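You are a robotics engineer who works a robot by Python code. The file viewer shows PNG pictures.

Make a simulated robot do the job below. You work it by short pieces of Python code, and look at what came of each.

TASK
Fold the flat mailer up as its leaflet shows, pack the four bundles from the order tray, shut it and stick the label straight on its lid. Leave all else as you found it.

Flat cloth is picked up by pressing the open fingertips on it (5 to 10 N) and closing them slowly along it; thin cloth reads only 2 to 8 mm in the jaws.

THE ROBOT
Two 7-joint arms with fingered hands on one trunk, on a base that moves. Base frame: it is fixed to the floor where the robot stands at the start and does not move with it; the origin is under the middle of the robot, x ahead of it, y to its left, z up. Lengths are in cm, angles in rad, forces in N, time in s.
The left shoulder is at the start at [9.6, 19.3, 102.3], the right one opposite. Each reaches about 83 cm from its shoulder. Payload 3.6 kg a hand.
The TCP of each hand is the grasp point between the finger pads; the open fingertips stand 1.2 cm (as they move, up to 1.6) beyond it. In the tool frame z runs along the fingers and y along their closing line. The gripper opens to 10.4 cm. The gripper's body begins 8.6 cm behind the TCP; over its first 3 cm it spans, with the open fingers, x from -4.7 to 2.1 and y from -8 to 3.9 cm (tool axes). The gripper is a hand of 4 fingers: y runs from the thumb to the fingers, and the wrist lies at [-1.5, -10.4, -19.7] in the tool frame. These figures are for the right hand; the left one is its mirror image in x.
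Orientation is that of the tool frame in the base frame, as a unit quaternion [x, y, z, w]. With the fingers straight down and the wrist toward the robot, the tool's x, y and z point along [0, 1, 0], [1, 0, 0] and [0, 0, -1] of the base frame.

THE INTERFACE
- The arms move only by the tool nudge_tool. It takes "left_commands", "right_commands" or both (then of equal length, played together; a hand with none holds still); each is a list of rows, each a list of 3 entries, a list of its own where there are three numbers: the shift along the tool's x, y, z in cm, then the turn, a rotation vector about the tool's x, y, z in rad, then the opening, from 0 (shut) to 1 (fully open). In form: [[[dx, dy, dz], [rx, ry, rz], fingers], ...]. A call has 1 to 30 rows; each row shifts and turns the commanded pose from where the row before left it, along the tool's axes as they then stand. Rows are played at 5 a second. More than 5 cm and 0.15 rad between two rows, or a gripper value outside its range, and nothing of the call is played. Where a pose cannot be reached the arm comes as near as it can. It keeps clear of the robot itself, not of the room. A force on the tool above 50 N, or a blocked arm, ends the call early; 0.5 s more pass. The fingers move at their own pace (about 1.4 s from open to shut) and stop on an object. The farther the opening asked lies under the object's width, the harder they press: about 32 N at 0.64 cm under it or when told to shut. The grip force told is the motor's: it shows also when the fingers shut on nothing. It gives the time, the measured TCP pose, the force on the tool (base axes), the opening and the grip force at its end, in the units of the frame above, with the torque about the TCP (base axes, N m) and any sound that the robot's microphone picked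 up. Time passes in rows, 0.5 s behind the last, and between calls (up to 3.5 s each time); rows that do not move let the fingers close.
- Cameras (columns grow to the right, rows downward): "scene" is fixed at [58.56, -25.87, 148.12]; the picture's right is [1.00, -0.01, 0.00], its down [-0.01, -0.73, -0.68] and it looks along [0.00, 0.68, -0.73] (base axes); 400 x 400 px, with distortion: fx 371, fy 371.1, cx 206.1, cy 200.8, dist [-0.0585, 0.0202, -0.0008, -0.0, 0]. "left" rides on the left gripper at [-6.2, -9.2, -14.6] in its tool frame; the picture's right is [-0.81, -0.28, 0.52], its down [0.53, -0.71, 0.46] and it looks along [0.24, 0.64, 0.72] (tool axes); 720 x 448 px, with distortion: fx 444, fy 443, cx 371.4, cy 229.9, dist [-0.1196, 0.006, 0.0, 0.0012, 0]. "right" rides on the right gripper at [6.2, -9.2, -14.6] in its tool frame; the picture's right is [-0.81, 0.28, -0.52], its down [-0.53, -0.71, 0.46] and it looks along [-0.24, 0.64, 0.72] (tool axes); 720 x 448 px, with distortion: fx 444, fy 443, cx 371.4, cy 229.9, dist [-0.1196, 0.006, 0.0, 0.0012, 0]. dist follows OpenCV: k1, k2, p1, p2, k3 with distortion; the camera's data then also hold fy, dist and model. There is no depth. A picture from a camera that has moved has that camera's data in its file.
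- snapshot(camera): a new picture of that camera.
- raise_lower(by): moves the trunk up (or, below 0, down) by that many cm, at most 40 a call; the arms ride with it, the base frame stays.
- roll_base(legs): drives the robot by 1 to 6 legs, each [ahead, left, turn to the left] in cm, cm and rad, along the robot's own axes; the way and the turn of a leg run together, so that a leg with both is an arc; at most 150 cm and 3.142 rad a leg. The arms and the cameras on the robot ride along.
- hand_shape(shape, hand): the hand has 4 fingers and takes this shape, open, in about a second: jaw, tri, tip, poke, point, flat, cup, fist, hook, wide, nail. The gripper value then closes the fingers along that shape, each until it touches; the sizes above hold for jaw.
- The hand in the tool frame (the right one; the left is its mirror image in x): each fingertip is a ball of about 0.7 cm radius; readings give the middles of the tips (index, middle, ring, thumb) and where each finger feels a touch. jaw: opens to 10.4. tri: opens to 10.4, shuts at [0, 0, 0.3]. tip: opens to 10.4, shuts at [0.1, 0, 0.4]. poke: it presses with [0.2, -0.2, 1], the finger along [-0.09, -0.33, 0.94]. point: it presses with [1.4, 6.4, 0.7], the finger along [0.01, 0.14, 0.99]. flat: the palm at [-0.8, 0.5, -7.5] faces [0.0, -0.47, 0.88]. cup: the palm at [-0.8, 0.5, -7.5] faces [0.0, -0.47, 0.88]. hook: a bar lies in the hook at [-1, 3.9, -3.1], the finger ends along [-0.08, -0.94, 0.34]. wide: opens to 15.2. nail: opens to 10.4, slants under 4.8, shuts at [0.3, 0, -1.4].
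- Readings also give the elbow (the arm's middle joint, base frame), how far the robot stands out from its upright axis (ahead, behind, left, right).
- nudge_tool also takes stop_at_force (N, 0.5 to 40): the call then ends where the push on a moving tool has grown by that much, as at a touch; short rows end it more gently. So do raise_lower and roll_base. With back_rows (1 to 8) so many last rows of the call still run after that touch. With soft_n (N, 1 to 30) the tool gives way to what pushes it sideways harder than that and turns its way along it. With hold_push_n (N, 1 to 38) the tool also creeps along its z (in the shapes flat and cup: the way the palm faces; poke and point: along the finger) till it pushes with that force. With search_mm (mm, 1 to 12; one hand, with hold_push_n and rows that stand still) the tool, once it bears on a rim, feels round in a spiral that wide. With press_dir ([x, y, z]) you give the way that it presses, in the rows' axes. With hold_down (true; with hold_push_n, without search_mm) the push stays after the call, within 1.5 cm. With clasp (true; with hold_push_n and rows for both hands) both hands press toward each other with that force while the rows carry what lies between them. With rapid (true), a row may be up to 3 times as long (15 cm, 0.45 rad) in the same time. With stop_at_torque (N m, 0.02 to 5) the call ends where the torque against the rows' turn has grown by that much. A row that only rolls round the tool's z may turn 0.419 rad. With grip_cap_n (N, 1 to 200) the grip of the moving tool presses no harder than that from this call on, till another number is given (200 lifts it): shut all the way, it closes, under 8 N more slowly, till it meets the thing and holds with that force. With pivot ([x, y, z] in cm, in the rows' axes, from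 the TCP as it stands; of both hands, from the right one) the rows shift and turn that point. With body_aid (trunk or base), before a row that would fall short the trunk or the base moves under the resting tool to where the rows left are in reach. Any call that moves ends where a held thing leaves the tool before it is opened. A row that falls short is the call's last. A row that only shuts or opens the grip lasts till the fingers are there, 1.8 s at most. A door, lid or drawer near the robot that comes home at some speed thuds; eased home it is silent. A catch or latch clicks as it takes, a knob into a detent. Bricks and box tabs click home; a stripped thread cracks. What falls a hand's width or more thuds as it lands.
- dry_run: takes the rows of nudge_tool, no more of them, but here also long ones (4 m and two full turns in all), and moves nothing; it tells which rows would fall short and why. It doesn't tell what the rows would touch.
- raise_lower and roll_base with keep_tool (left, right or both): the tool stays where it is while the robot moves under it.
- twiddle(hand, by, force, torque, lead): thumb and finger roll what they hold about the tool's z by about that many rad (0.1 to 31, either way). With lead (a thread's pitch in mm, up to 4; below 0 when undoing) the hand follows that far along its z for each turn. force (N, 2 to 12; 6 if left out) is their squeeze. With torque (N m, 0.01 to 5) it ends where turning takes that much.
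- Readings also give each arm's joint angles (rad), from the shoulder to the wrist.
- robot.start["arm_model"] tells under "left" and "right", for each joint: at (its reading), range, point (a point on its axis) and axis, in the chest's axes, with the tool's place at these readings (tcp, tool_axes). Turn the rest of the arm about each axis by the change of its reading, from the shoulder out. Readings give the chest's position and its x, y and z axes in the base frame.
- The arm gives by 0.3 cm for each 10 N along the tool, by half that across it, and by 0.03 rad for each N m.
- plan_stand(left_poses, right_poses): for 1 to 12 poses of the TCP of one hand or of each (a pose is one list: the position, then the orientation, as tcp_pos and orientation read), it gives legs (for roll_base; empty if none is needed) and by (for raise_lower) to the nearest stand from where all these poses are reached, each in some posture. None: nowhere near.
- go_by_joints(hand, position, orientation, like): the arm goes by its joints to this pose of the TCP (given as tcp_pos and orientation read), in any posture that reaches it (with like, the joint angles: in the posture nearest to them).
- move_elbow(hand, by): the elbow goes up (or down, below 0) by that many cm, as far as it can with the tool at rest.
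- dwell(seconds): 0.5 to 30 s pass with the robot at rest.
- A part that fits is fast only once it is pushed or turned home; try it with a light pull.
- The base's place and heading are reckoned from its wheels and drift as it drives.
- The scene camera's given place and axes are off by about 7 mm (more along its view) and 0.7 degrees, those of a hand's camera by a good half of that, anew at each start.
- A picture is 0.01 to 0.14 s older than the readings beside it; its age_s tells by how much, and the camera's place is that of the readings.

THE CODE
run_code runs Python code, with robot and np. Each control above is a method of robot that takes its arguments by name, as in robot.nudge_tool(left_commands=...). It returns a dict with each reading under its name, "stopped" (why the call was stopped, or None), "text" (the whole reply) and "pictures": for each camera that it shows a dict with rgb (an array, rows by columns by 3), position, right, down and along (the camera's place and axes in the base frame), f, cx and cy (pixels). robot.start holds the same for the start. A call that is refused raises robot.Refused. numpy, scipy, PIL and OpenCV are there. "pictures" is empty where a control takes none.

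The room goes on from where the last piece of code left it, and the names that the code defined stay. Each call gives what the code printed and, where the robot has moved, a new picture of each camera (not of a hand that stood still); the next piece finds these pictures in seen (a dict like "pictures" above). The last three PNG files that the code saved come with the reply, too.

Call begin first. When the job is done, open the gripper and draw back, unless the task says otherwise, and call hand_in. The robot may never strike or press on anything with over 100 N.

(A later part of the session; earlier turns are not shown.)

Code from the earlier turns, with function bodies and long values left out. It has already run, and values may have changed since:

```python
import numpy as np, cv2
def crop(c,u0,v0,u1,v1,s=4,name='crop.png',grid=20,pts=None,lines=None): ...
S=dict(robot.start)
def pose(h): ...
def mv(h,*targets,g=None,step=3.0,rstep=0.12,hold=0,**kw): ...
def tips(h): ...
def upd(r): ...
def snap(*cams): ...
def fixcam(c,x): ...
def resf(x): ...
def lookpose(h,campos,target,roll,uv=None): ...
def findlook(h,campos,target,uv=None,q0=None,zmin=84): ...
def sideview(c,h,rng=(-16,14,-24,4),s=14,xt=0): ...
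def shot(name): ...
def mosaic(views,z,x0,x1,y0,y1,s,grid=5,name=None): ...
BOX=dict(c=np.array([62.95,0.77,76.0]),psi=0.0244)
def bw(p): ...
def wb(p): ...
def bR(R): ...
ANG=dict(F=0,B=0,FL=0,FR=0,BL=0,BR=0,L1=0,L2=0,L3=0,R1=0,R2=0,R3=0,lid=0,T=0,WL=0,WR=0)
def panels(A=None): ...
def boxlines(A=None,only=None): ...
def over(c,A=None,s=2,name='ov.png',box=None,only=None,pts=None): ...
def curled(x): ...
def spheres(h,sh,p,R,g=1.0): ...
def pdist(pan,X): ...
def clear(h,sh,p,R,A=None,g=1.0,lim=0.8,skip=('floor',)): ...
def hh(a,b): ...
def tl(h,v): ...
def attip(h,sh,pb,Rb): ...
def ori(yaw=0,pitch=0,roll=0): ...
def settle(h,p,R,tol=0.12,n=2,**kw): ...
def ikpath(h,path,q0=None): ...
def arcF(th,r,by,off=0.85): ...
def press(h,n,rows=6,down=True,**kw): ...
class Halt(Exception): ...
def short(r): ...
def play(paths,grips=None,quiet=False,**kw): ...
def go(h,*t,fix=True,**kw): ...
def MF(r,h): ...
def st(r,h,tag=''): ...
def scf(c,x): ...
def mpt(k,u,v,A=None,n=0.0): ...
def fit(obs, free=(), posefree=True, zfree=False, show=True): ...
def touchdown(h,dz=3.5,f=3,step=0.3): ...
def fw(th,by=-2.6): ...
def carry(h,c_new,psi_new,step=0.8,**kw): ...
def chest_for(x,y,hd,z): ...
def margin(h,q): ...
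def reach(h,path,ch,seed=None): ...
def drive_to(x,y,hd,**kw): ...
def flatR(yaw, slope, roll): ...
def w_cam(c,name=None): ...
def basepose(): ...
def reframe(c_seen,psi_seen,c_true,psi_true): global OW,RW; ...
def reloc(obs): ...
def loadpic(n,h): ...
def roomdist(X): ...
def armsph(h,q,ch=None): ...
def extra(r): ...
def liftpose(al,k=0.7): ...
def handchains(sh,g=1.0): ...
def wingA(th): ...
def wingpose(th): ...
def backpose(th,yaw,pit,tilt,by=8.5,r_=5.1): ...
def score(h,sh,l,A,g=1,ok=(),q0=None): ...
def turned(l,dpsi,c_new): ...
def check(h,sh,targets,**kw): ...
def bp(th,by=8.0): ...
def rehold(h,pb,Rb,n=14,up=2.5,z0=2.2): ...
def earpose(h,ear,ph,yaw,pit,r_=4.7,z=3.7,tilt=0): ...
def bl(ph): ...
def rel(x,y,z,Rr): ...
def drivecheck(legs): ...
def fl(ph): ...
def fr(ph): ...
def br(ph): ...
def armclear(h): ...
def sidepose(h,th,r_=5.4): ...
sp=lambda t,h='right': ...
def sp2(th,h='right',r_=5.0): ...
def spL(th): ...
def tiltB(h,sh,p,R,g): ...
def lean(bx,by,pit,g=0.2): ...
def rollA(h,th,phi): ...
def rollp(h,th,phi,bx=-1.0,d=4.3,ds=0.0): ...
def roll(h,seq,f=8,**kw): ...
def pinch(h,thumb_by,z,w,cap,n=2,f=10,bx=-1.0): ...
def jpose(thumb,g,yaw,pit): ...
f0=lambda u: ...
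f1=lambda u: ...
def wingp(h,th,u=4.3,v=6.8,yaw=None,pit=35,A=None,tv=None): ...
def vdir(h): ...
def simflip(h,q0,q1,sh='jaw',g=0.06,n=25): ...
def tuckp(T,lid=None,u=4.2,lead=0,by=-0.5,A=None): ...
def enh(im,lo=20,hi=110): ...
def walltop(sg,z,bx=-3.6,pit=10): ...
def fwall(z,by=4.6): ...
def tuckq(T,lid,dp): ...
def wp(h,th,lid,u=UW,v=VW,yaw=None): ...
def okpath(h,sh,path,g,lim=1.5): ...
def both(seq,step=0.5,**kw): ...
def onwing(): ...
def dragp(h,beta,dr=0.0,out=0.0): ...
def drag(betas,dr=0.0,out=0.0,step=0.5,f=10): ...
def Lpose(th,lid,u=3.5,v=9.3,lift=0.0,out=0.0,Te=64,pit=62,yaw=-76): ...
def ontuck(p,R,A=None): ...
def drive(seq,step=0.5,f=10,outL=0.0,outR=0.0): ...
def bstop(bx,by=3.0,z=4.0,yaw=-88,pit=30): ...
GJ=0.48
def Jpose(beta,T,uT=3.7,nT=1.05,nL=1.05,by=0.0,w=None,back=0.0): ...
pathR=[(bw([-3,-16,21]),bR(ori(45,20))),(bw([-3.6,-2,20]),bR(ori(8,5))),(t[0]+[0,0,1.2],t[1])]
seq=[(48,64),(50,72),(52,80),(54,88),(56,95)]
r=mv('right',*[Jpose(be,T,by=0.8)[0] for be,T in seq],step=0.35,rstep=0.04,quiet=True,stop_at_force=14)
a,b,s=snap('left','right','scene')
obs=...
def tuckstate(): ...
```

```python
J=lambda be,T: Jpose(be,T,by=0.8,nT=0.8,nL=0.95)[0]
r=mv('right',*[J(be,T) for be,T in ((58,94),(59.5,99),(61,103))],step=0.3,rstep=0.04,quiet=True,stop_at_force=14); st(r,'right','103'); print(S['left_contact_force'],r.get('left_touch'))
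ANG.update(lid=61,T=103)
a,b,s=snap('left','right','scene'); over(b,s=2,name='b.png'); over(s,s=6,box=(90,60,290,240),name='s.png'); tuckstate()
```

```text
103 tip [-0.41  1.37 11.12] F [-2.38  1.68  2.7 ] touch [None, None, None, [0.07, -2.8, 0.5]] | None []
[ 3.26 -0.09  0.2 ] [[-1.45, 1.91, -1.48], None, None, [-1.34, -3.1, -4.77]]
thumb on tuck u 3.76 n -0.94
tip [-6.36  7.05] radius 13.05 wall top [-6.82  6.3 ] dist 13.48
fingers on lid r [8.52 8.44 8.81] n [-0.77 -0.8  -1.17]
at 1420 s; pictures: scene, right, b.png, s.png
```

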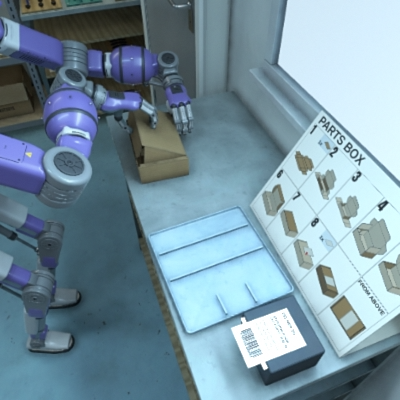

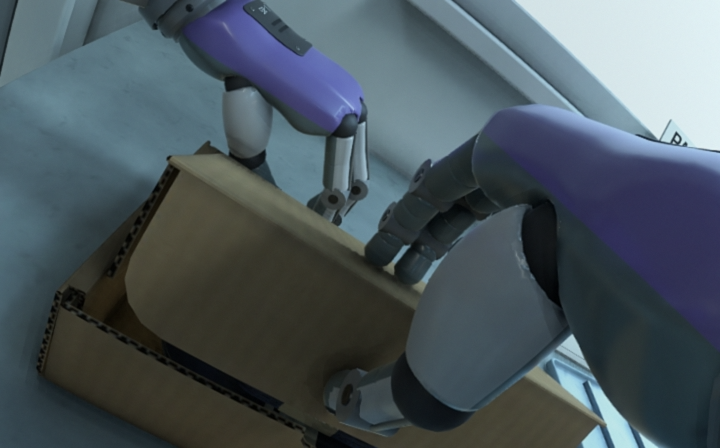

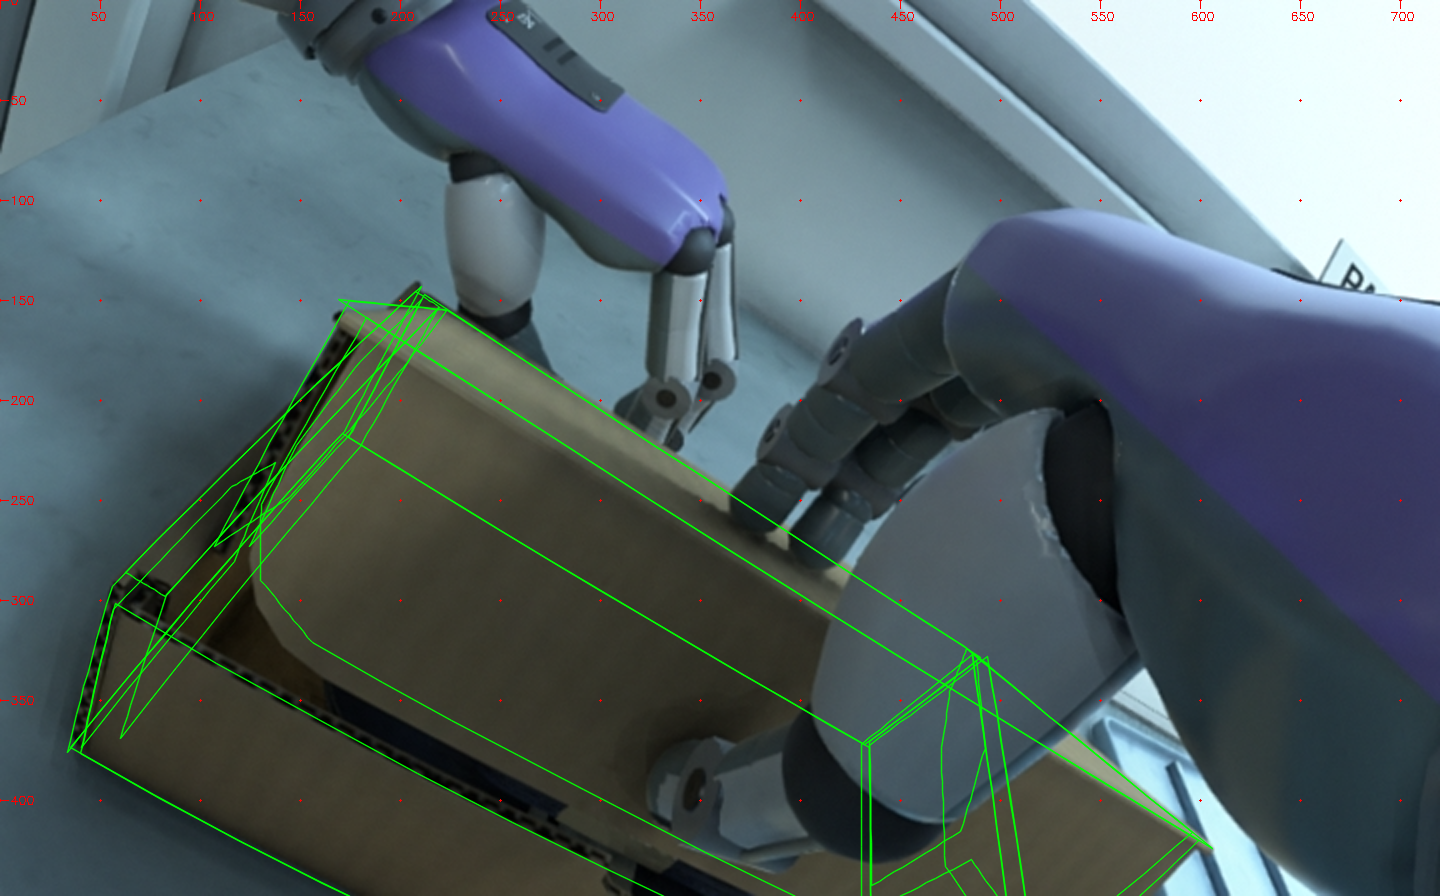

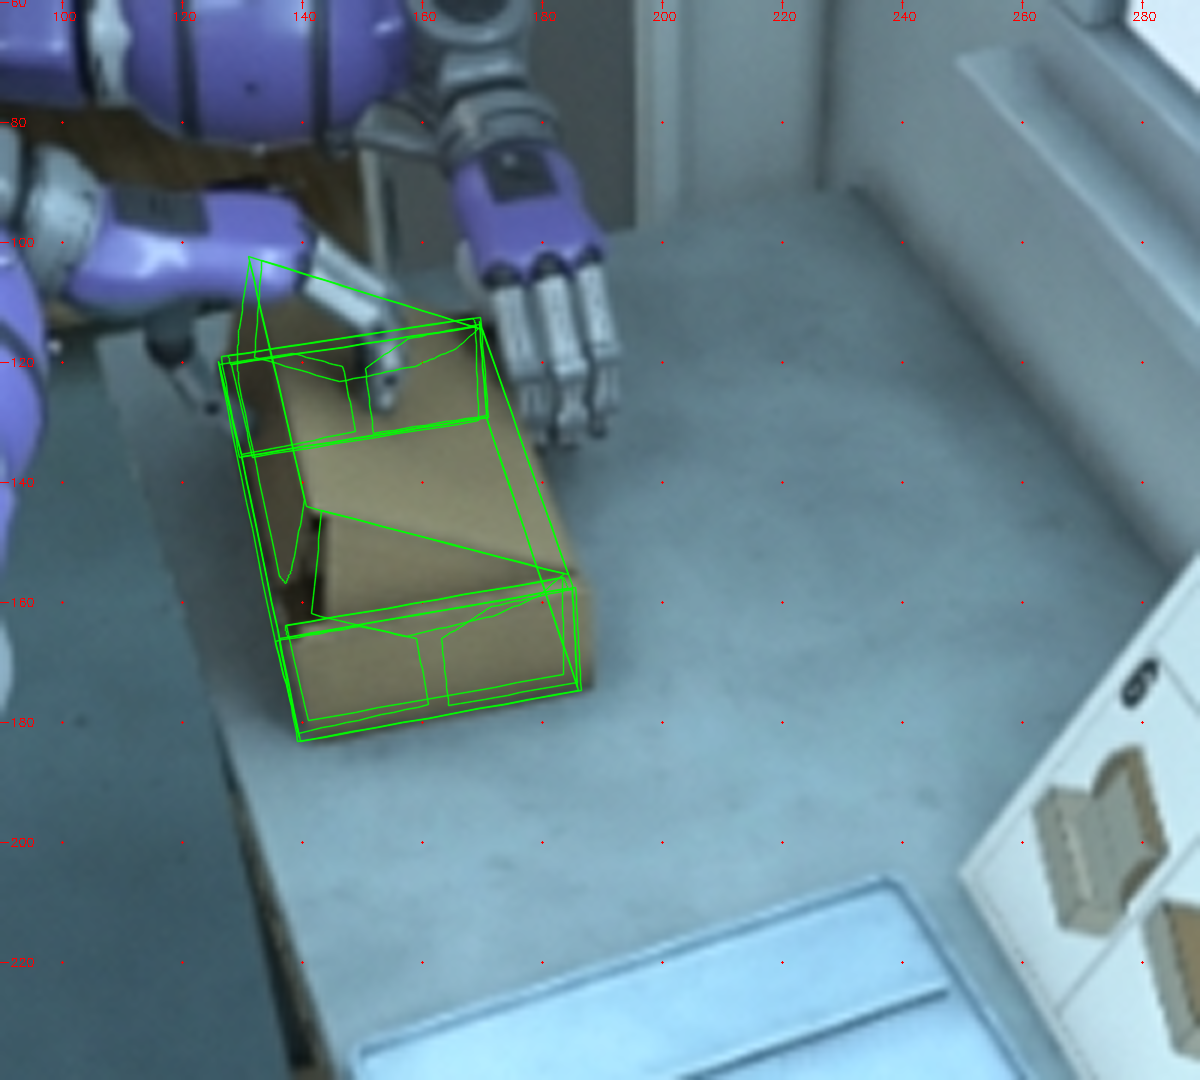

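```python
obs=[(b,('lid',12.9,10.2,-0.1),(168,158)),(b,('lid',12.9,-10.2,-0.1),(606,425)),(b,('L1',6.5,6.78,-0.1),(209,142)),(b,('L1',6.5,-6.78,-0.1),(56,293)),(b,('L1',0,-6.78,-0.1),(37,372)),
     (b,('T',5.75,5,-.15),('T',5.75,-5,-.15),(200,361)),(b,('T',5.75,5,-.15),('T',5.75,-5,-.15),(345,436)),(b,('F',6.3,5),('F',6.3,-5),(200,379)),(b,('F',6.3,5),('F',6.3,-5),(100,325)),(b,('F',0,5,-.15),('F',0,-5,-.15),(150,435))]
fit(obs,free=['lid','T','F']); tuckstate(); over(b,s=3,box=(20,130,420,448),name='b.png')
```

```text
fit c [62.19  1.69 76.05] psi -3.68 deg {'lid': np.float64(62.4), 'T': np.float64(99.7), 'F': np.float64(87.5)} res [ 0.9 -0.4 -2.7  0.3  0.8 -1.1  1.3 -1.3 -3.   4.2 -0.6  0.7 -0.1  0.1 -2.3]
thumb on tuck u 3.50 n -0.85
tip [-6.69  6.82] radius 13.37 wall top [-6.78  6.3 ] dist 13.44
fingers on lid r [8.58 8.51 8.89] n [-0.94 -0.96 -1.33]
at 1420 s; pictures: b.png
```

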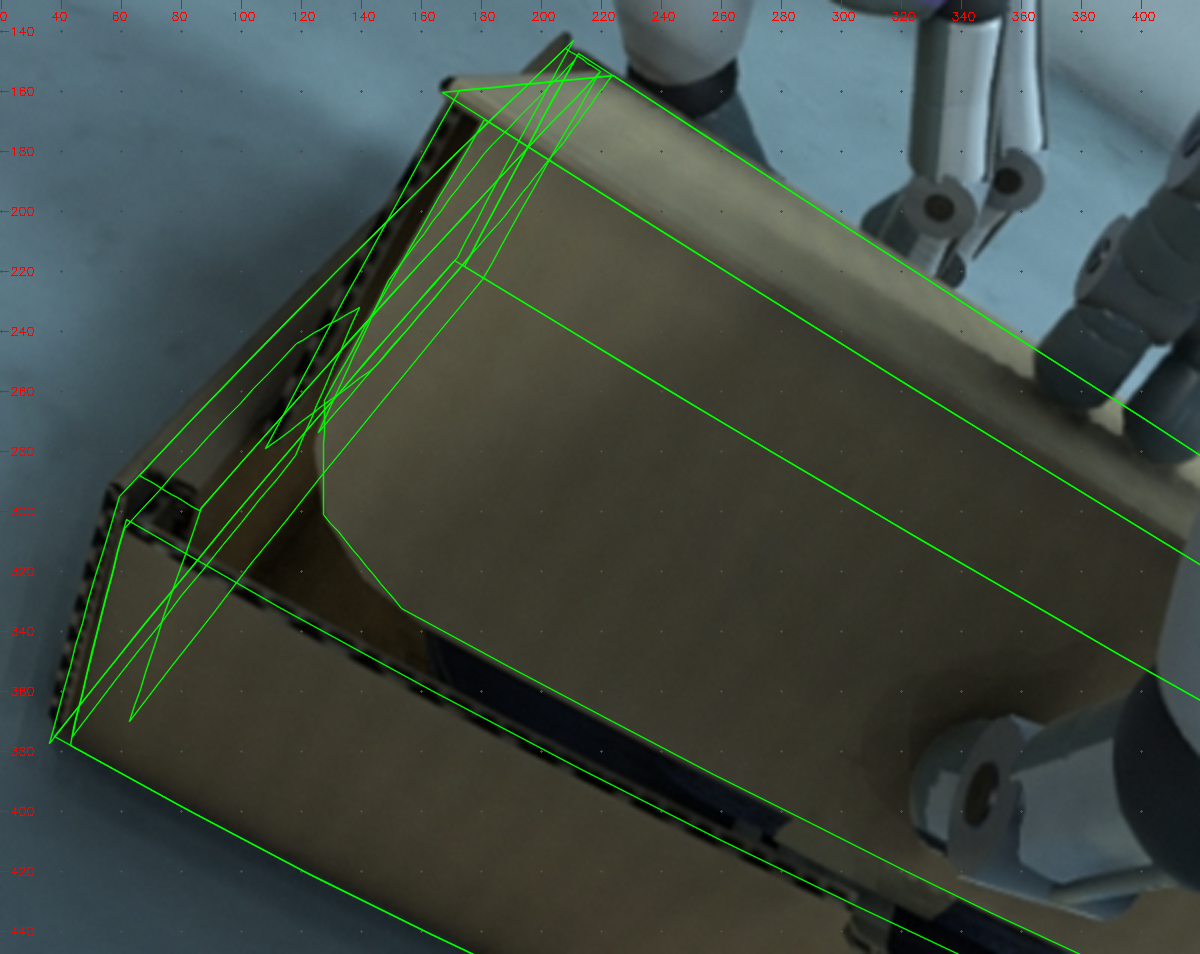

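```python
J=lambda be,T: Jpose(be,T,by=0.8,nT=0.75,nL=0.88,uT=3.5)[0]
r=mv('right',J(62.4,104.5),step=0.15,rstep=0.04,quiet=True,stop_at_force=10); st(r,'right','bend')
r=mv('right',J(65,104.5),J(68,104.5),J(70.5,104),step=0.25,rstep=0.03,quiet=True,stop_at_force=9); st(r,'right','in'); print(S['left_contact_force'])
ANG.update(lid=70,T=102)
a,b,s=snap('left','right','scene'); over(b,s=2,name='b.png'); crop(s,110,90,200,190,s=10,name='s.png',grid=0); tuckstate()
```

```text
bend tip [ 0.08  1.49 10.73] F [-3.74 -0.7   3.9 ] touch [[0.59, 2.62, 0.92], [-1.39, 3.11, 1.19], None, [0.02, -2.79, 0.66]] | None []
in tip [-0.58  1.49  9.81] F [-0.49 -0.78  3.  ] touch [[0.62, 2.72, 0.9], [-1.38, 3.11, 1.09], None, [0.0, -2.77, 0.57]] | None []
[ 2.32  0.56 -0.3 ]
thumb on tuck u 3.54 n -0.60
tip [-6.42  5.02] radius 13.14 wall top [-6.78  6.3 ] dist 13.44
fingers on lid r [8.01 7.92 8.27] n [-0.81 -0.84 -1.23]
at 1424 s; pictures: scene, right, b.png, s.png
```

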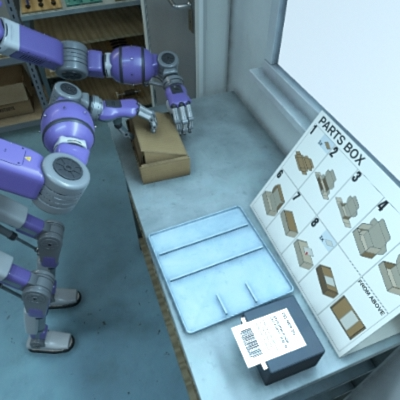

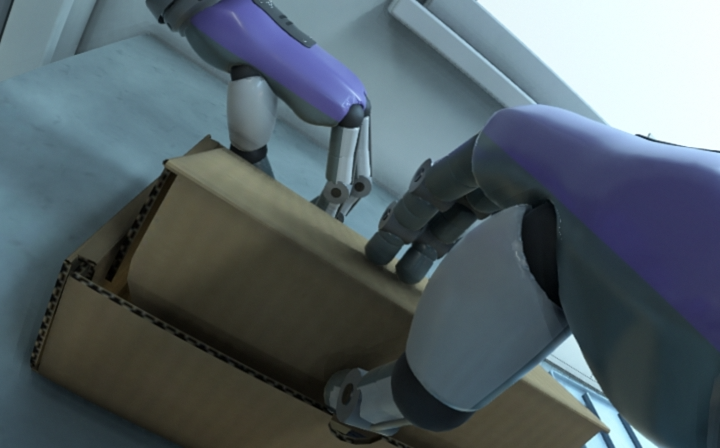

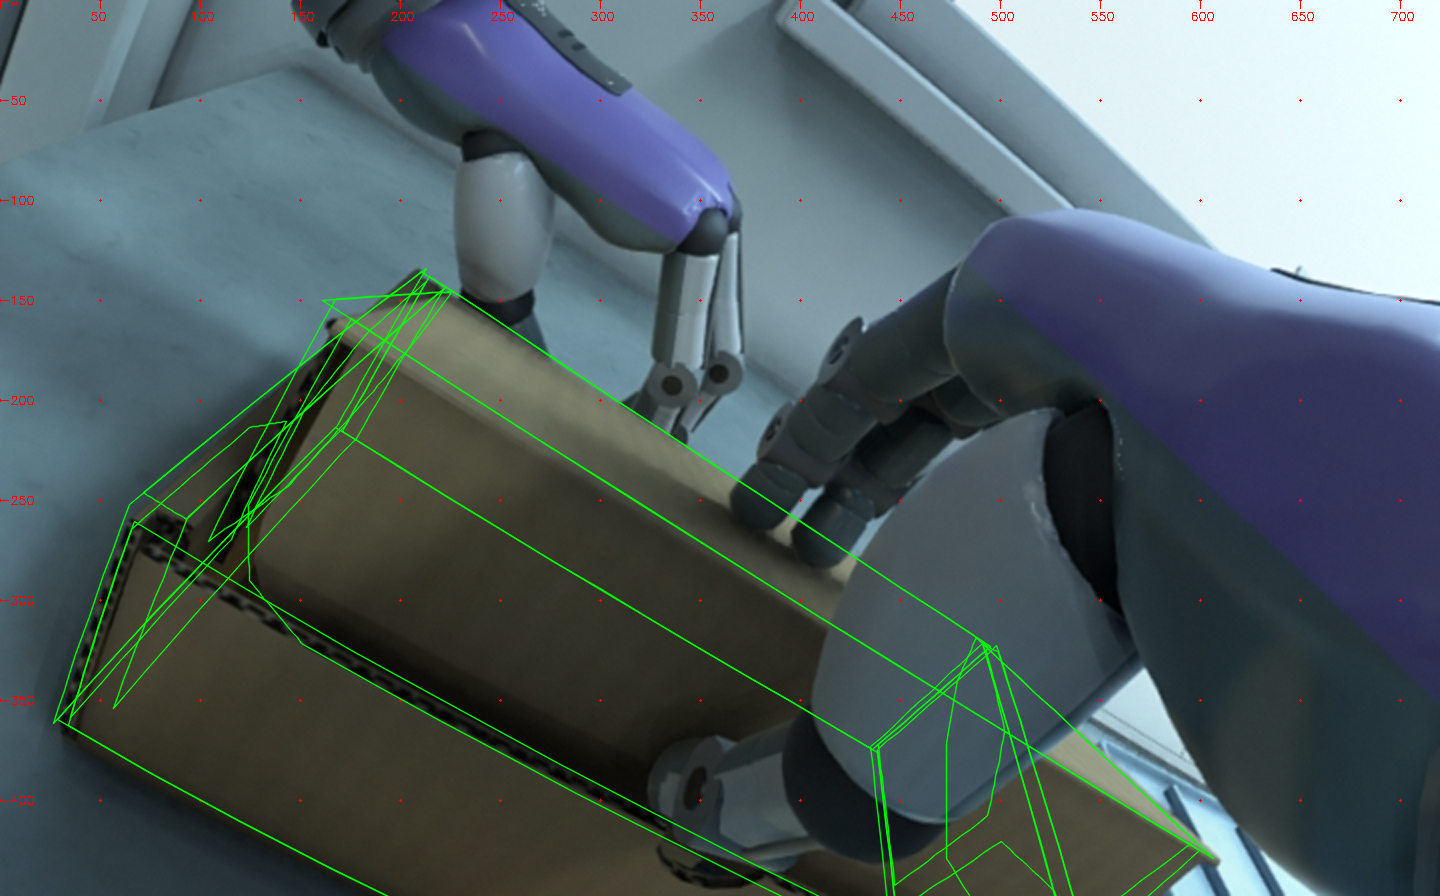

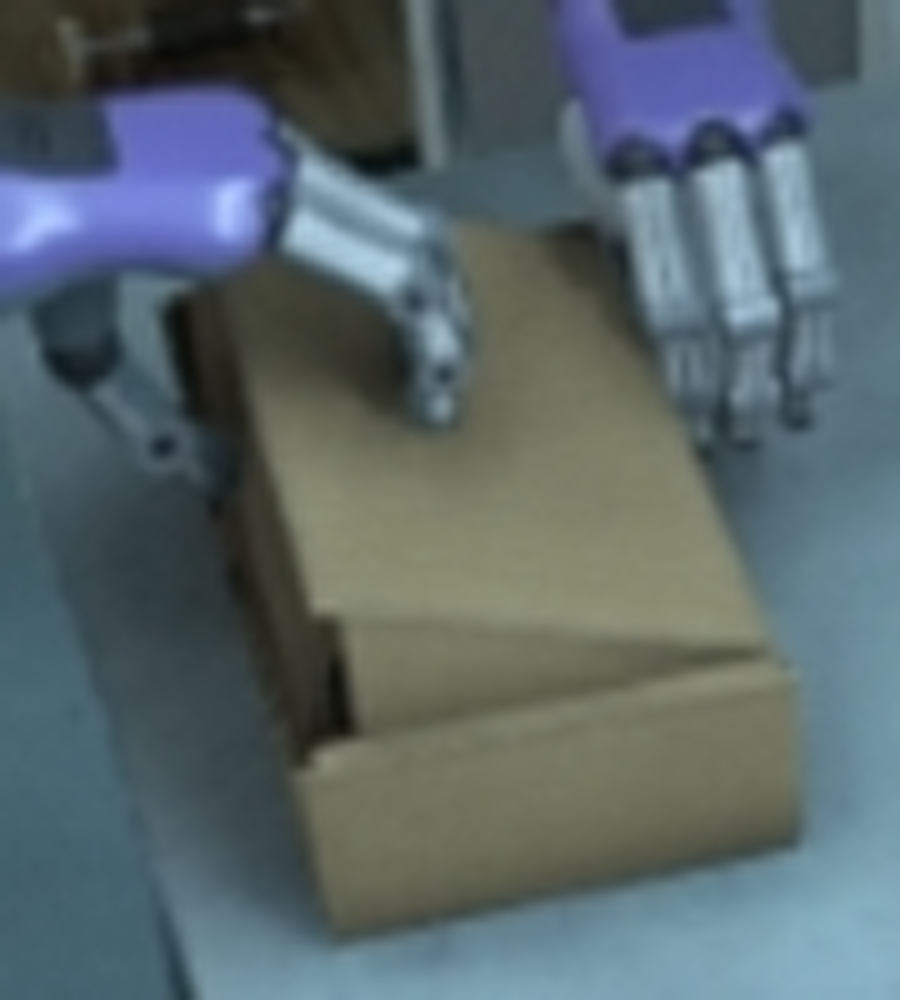

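```python
p0,R0=pose('right'); FT=np.mean(np.array(S['right_fingertips'])[:2],axis=0)
def lidp(beta,r,n=0.88,R=None,by=0.6):
    R=R0 if R is None else R
    o,U,V,N,_=panels({**ANG,'lid':beta-(ANG['B']-90)})['lid']; return bw(o+r*U-n*N+by*V)-R@FT,R
path=[lidp(70.5,9),lidp(71,10.6),lidp(76,10.8),lidp(82,10.8),lidp(87,10.8)]
check('right','jaw',path,g=GJ,A=lambda t:{'lid':90,'T':88},boxlim=0.3)
r=mv('right',*path[:2],step=0.35,quiet=True,stop_at_force=9); st(r,'right','thumb off')
r=mv('right',*path[2:],step=0.35,quiet=True,stop_at_force=12); st(r,'right','87'); print(S['left_contact_force'])
ANG.update(lid=86.5,T=88)
a,b,s=snap('left','right','scene'); over(b,s=2,name='b.png'); crop(s,110,90,200,190,s=10,name='s.png',grid=0);
```

```text
check right n=5 reach err 0.00 margin 0.29 qend [ 1.41  0.08 -1.69  1.93 -0.18 -1.69  1.54] {}
thumb off tip [-3.04  1.34 10.36] F [0.27 0.75 1.7 ] touch [None, [-1.36, 2.94, 1.13], None, None] | None []
87 tip [-4.11  1.44  7.75] F [ 2.12 -0.    2.4 ] touch [None, [-0.99, 3.01, 1.14], None, None] | None []
[-0.2  -0.57 -0.4 ]
at 1428 s; pictures: scene, right, b.png, s.png
```

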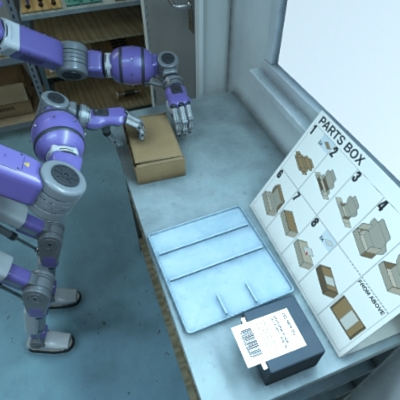

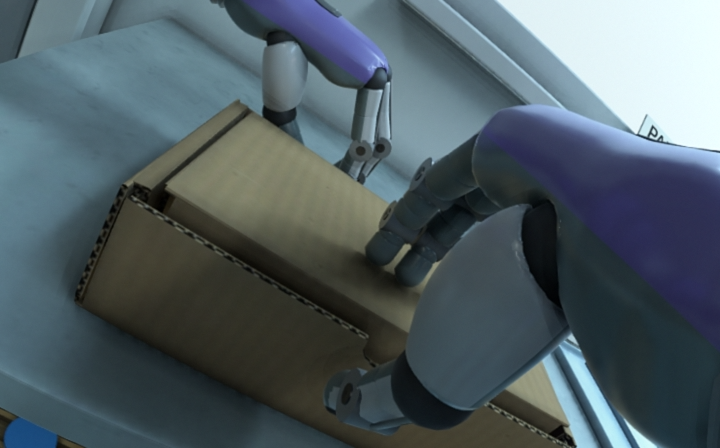

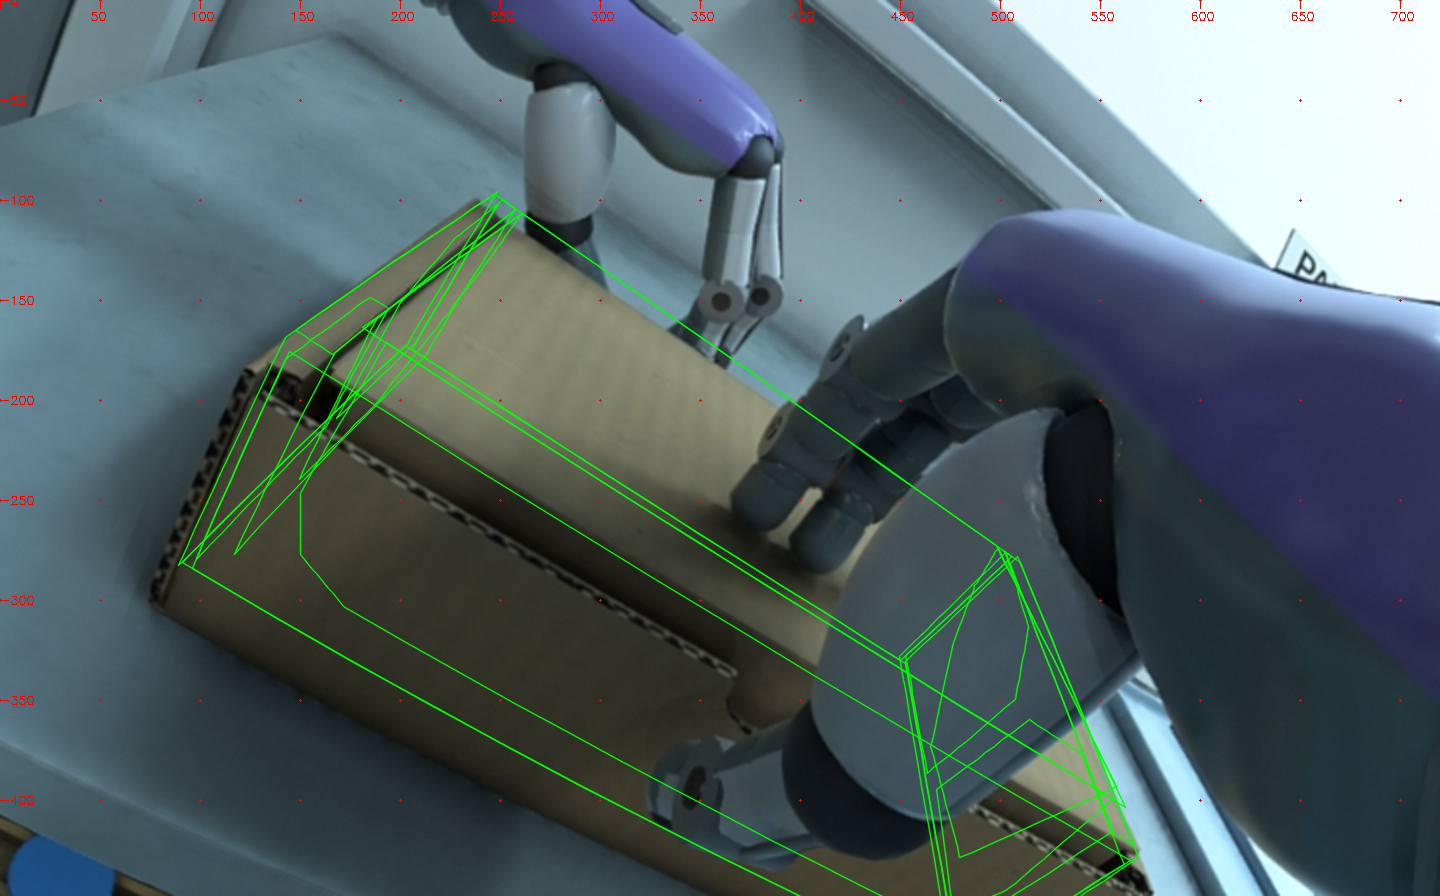

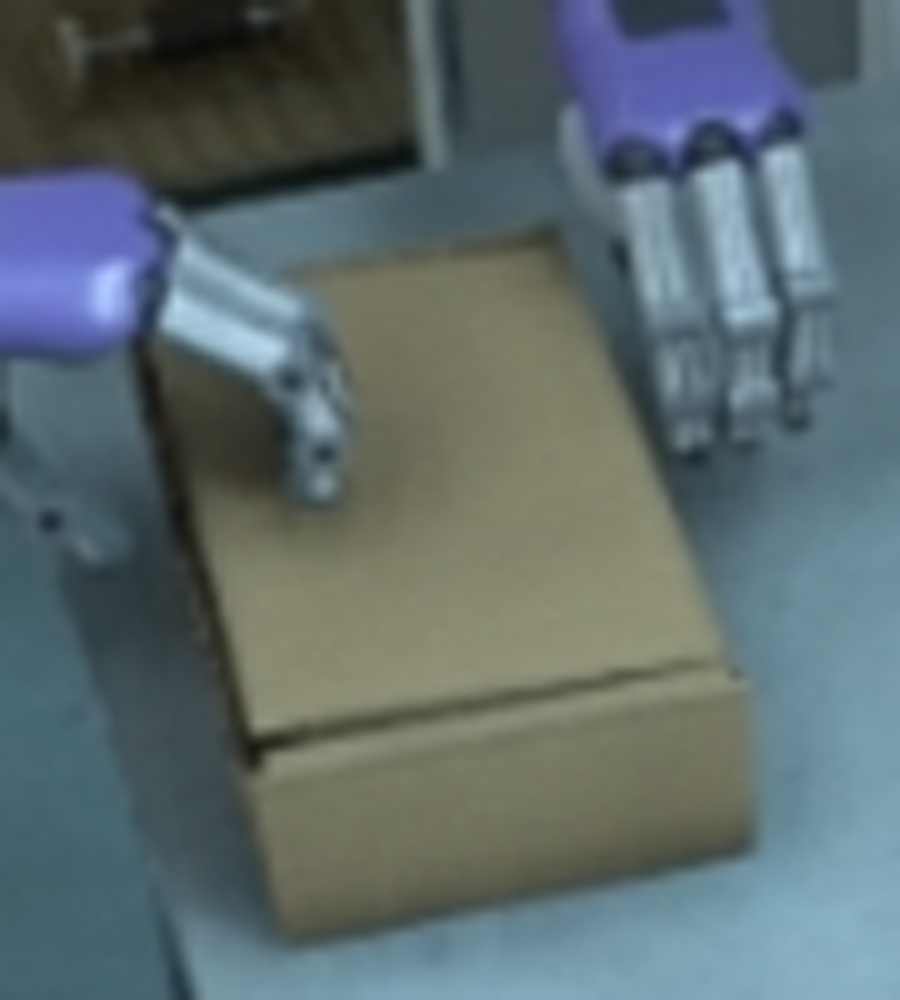

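```python
p,R=pose('right')
for dz in (0.4,0.7,1.0,1.3):
    r=mv('right',(p+[-0.2*dz,0,-dz],R),step=0.15,quiet=True,stop_at_force=6,hold=2); st(r,'right','dz %.1f'%dz)
    if r['stopped'] or MF(r,'right')[2]>9: break
a,b,s=snap('left','right','scene'); crop(b,40,60,620,448,s=2,name='b.png',grid=0); crop(s,110,90,200,190,s=10,name='s.png',grid=0); crop(a,0,0,720,448,s=2,name='a.png',grid=0);
```

```text
dz 0.4 tip [-4.18  1.38  7.51] F [ 1.01 -0.36  1.79] touch [None, [-0.86, 3.03, 1.22], None, None] | None []
dz 0.7 tip [-4.39  1.44  6.85] F [-1.04 -0.37  2.91] touch [None, [-0.92, 3.09, 1.17], None, None] | None []
dz 1.0 tip [-4.3   1.37  6.87] F [-1.08  0.21  2.27] touch [None, [-0.89, 3.13, 1.15], None, None] | None []
  !! ["stopped in row 4 (right hand): the force on the tool changed by as much as was asked; the commanded pose now lies on the row's line, as far along as the tool got"]
dz 1.3 tip [-4.32  1.39  6.85] F [0.29 0.22 1.4 ] touch [None, [-0.91, 3.24, 1.29], None, None] | stopped in row 4 (right hand): the force on the tool changed by as much as was asked; the commanded pose now lies on the row's line, as far along as the tool got
at 1433 s; pictures: scene, right, b.png, s.png, a.png
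```

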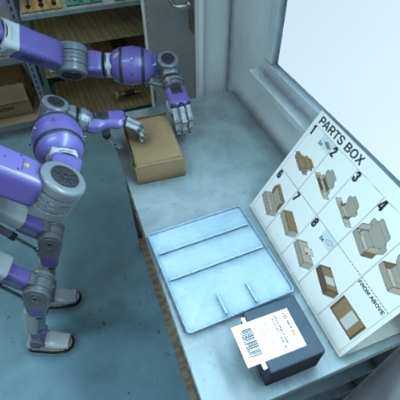

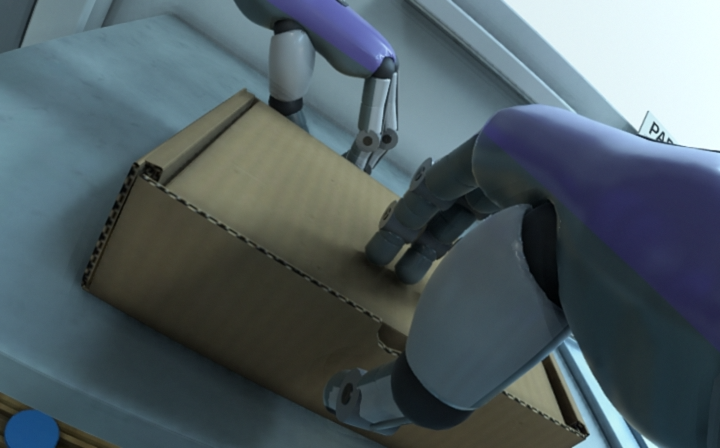

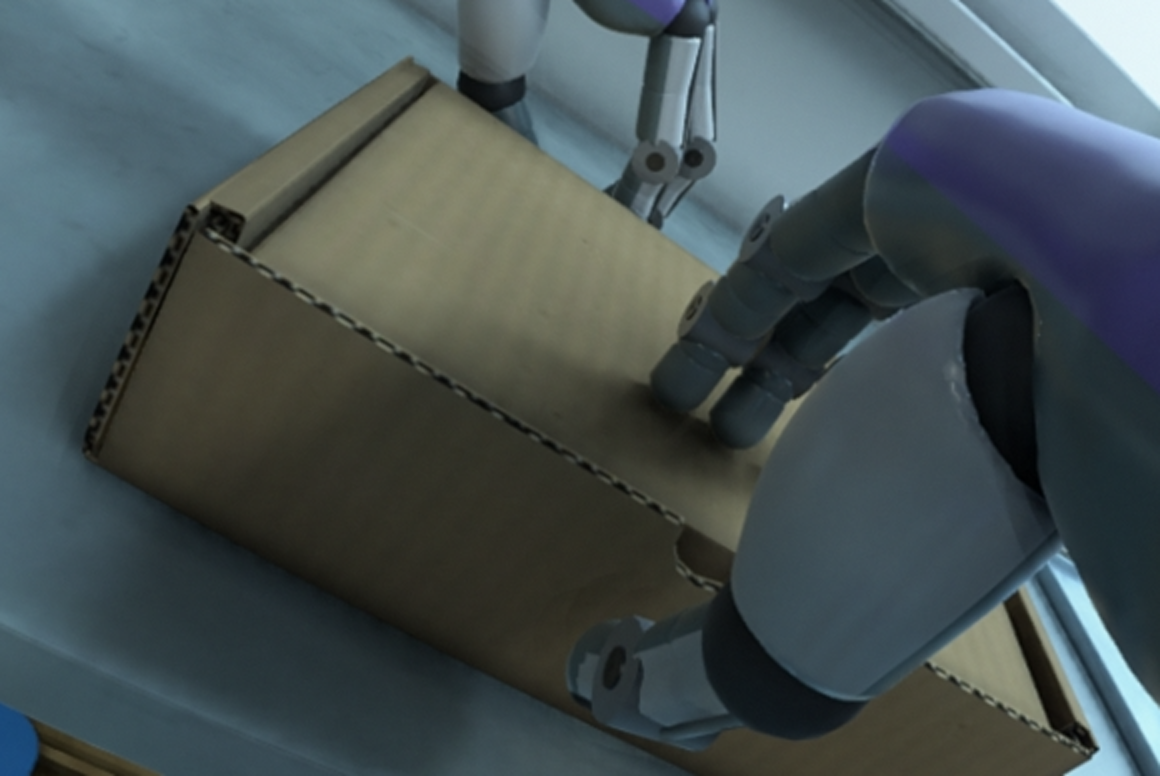

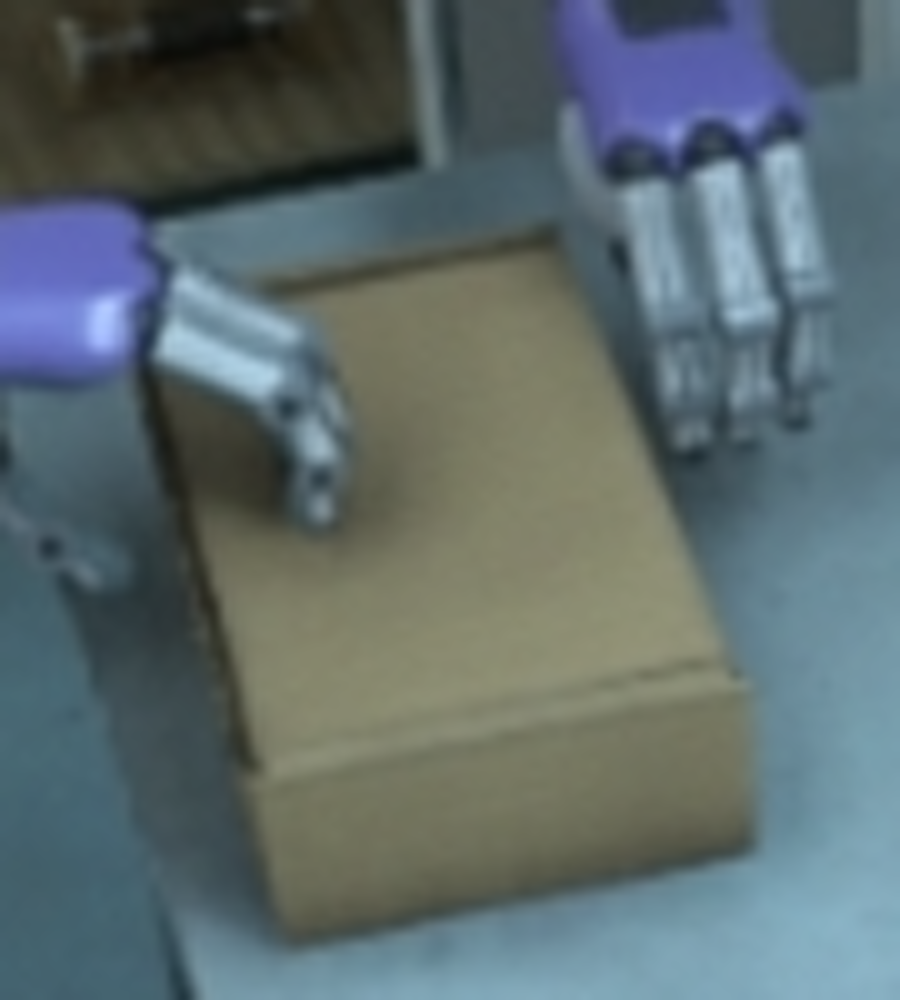

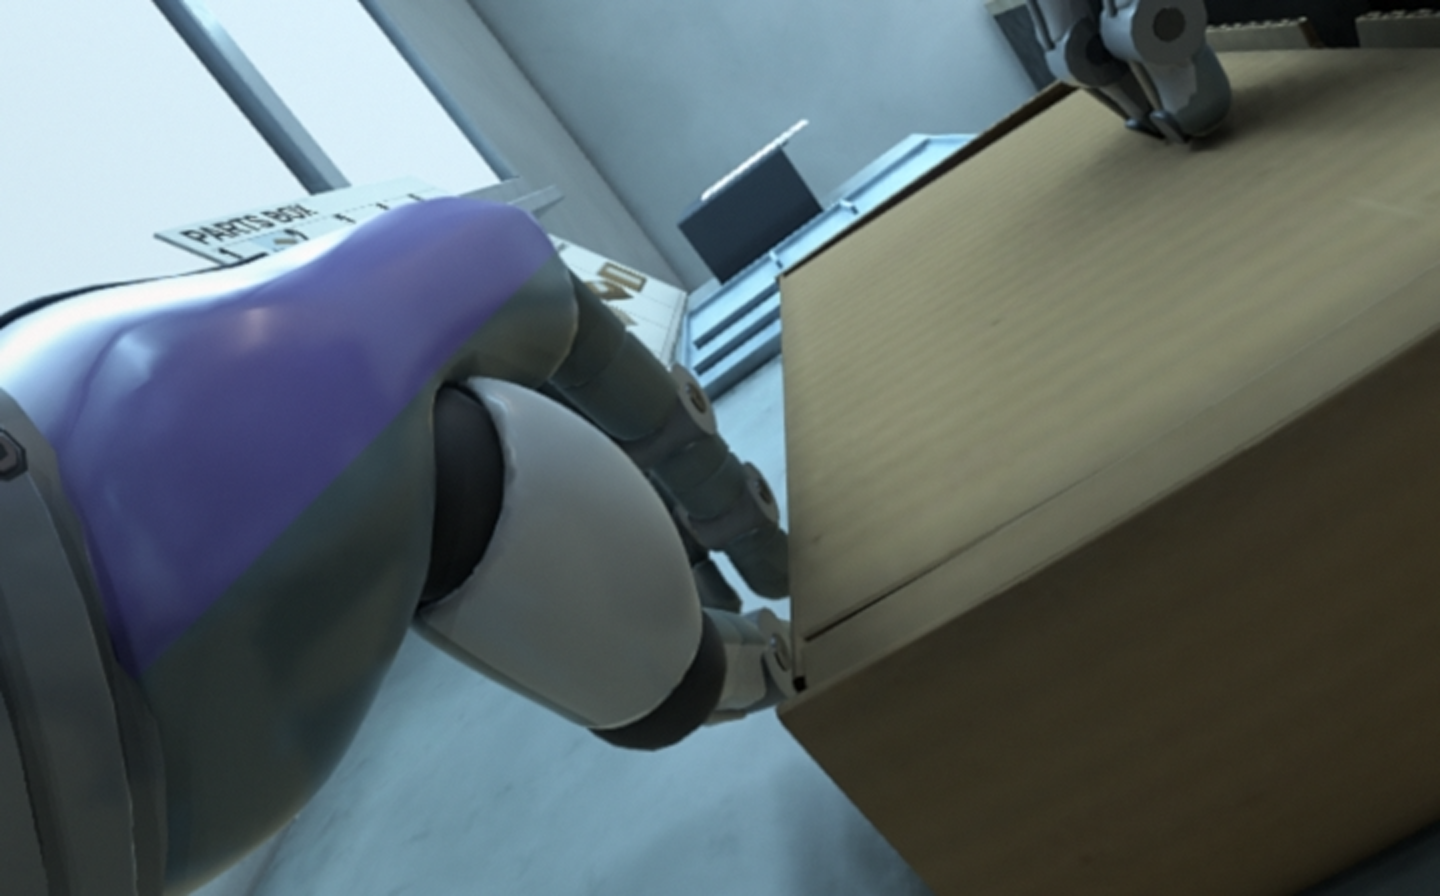

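```python
a0,b0=a,b
p,R=pose('right')
r=mv('right',(p+[-0.3,0,1.0],R),step=0.2,quiet=True,hold=2); st(r,'right','up1')
go('right',(p+[-2,0,5],R),step=1.5)
upd(robot.dwell(seconds=8))
a,b,s=snap('left','right','scene'); crop(b,0,0,720,448,s=2,name='b.png',grid=0); crop(a,0,0,720,448,s=2,name='a.png',grid=0);
```

```text
up1 tip [-4.55  1.44  7.9 ] F [-0.34  0.    0.23] touch None | None []
  right at [52.79  2.97 86.94] err [-0.07  0.05 -0.01] F=[-0.04 -0.73  0.2 ] q=[ 1.44  0.07 -1.66  2.07 -0.16 -1.84  1.5 ]
at 1444 s; pictures: scene, right, b.png, a.png
```

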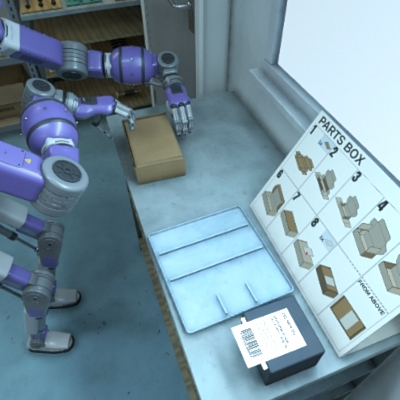

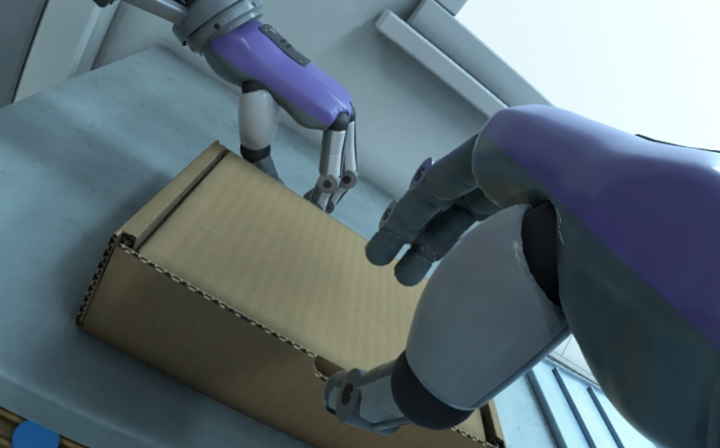

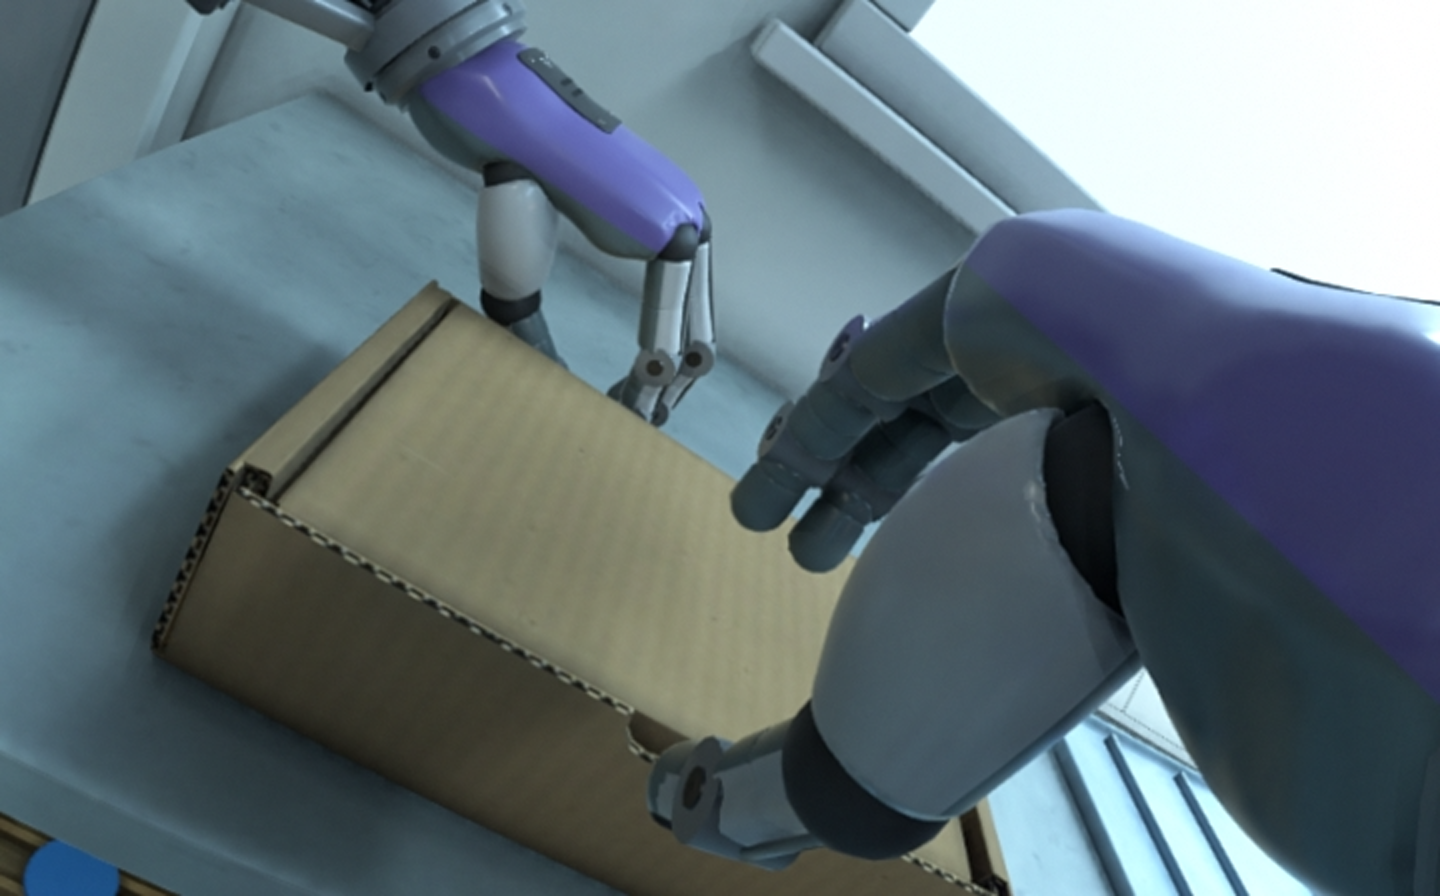

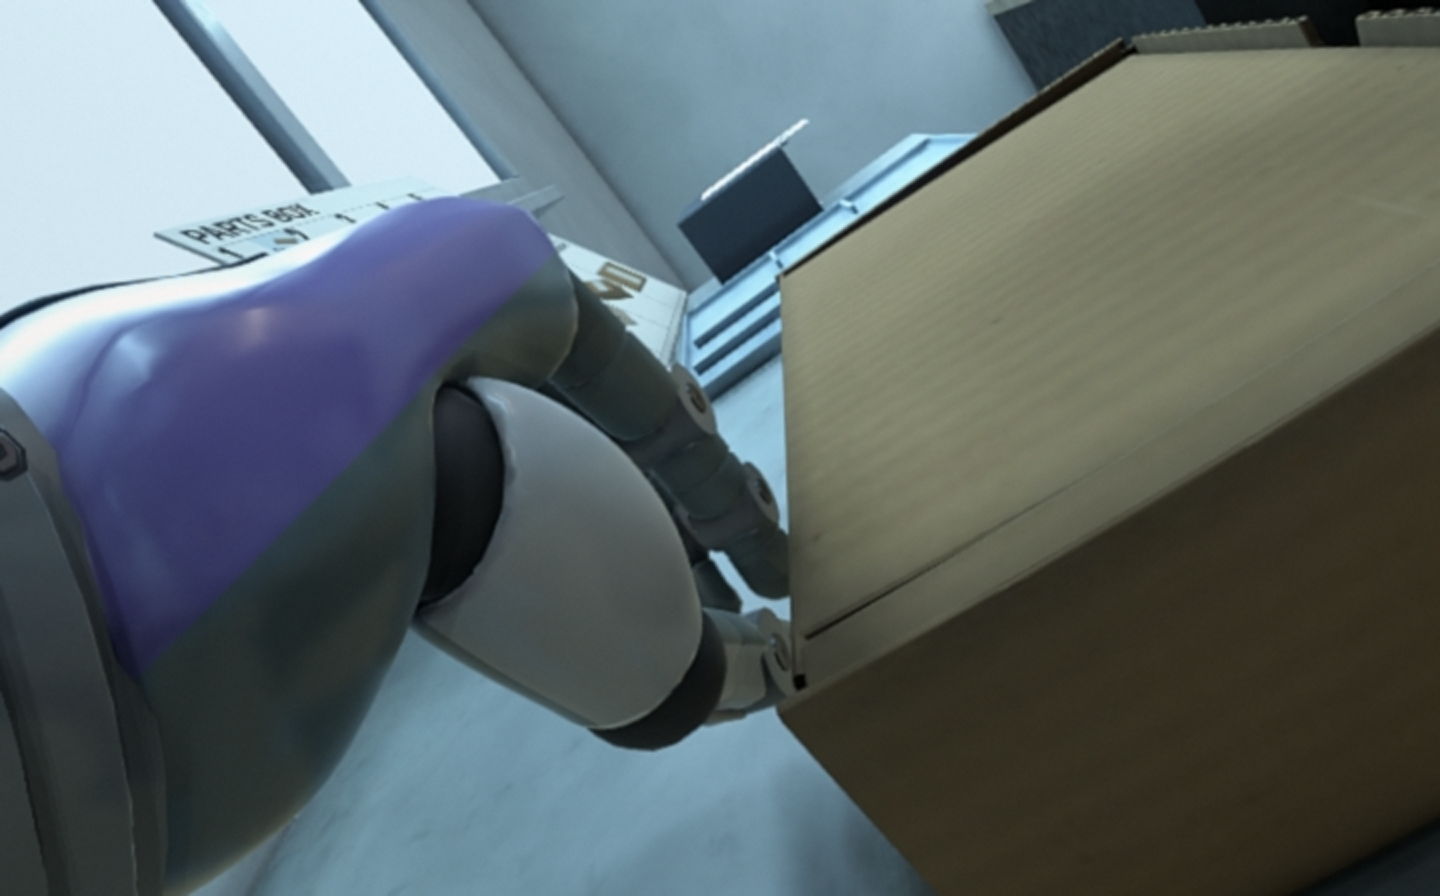

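```python
BOX['c'][0]-=1.1; ANG.update(lid=91.5,T=85)
pL,RL=pose('left')
pathL=[(pL+[1.2,0,0.5],RL),(pL+[1.2,2,7],bR(ori(-80,32))),(bw([0,20,16]),bR(ori(-70,30)))]
check('left','jaw',pathL,g=0.04); go('left',*pathL,step=2)
p,R=pose('right'); go('right',(p+[2,-14,6],bR(ori(25,22))))
a,b,s=snap('left','right','scene')
crop(s,215,280,345,400,s=9,name='s.png',grid=10); over(a,s=2,name='a.png'); over(b,s=2,name='b.png')
```

```text
check left n=12 reach err 0.00 margin 0.60 qend [ 0.36  1.05  0.3   1.67  2.13 -1.2  -1.21] {}
  left at [62.33 21.59 91.86] err [-0.05 -0.07 -0.19] F=[-0.23 -0.66 -0.8 ] q=[ 0.33  1.09  0.28  1.67  2.17 -1.17 -1.24]
  right at [ 54.73 -10.96  92.95] err [-0.08  0.06  0.03] F=[-1.02 -0.49 -0.1 ] q=[ 1.71  0.79 -1.52  2.36  0.33 -1.04  1.18]
at 1451 s; pictures: scene, right, left, s.png, a.png, b.png
```

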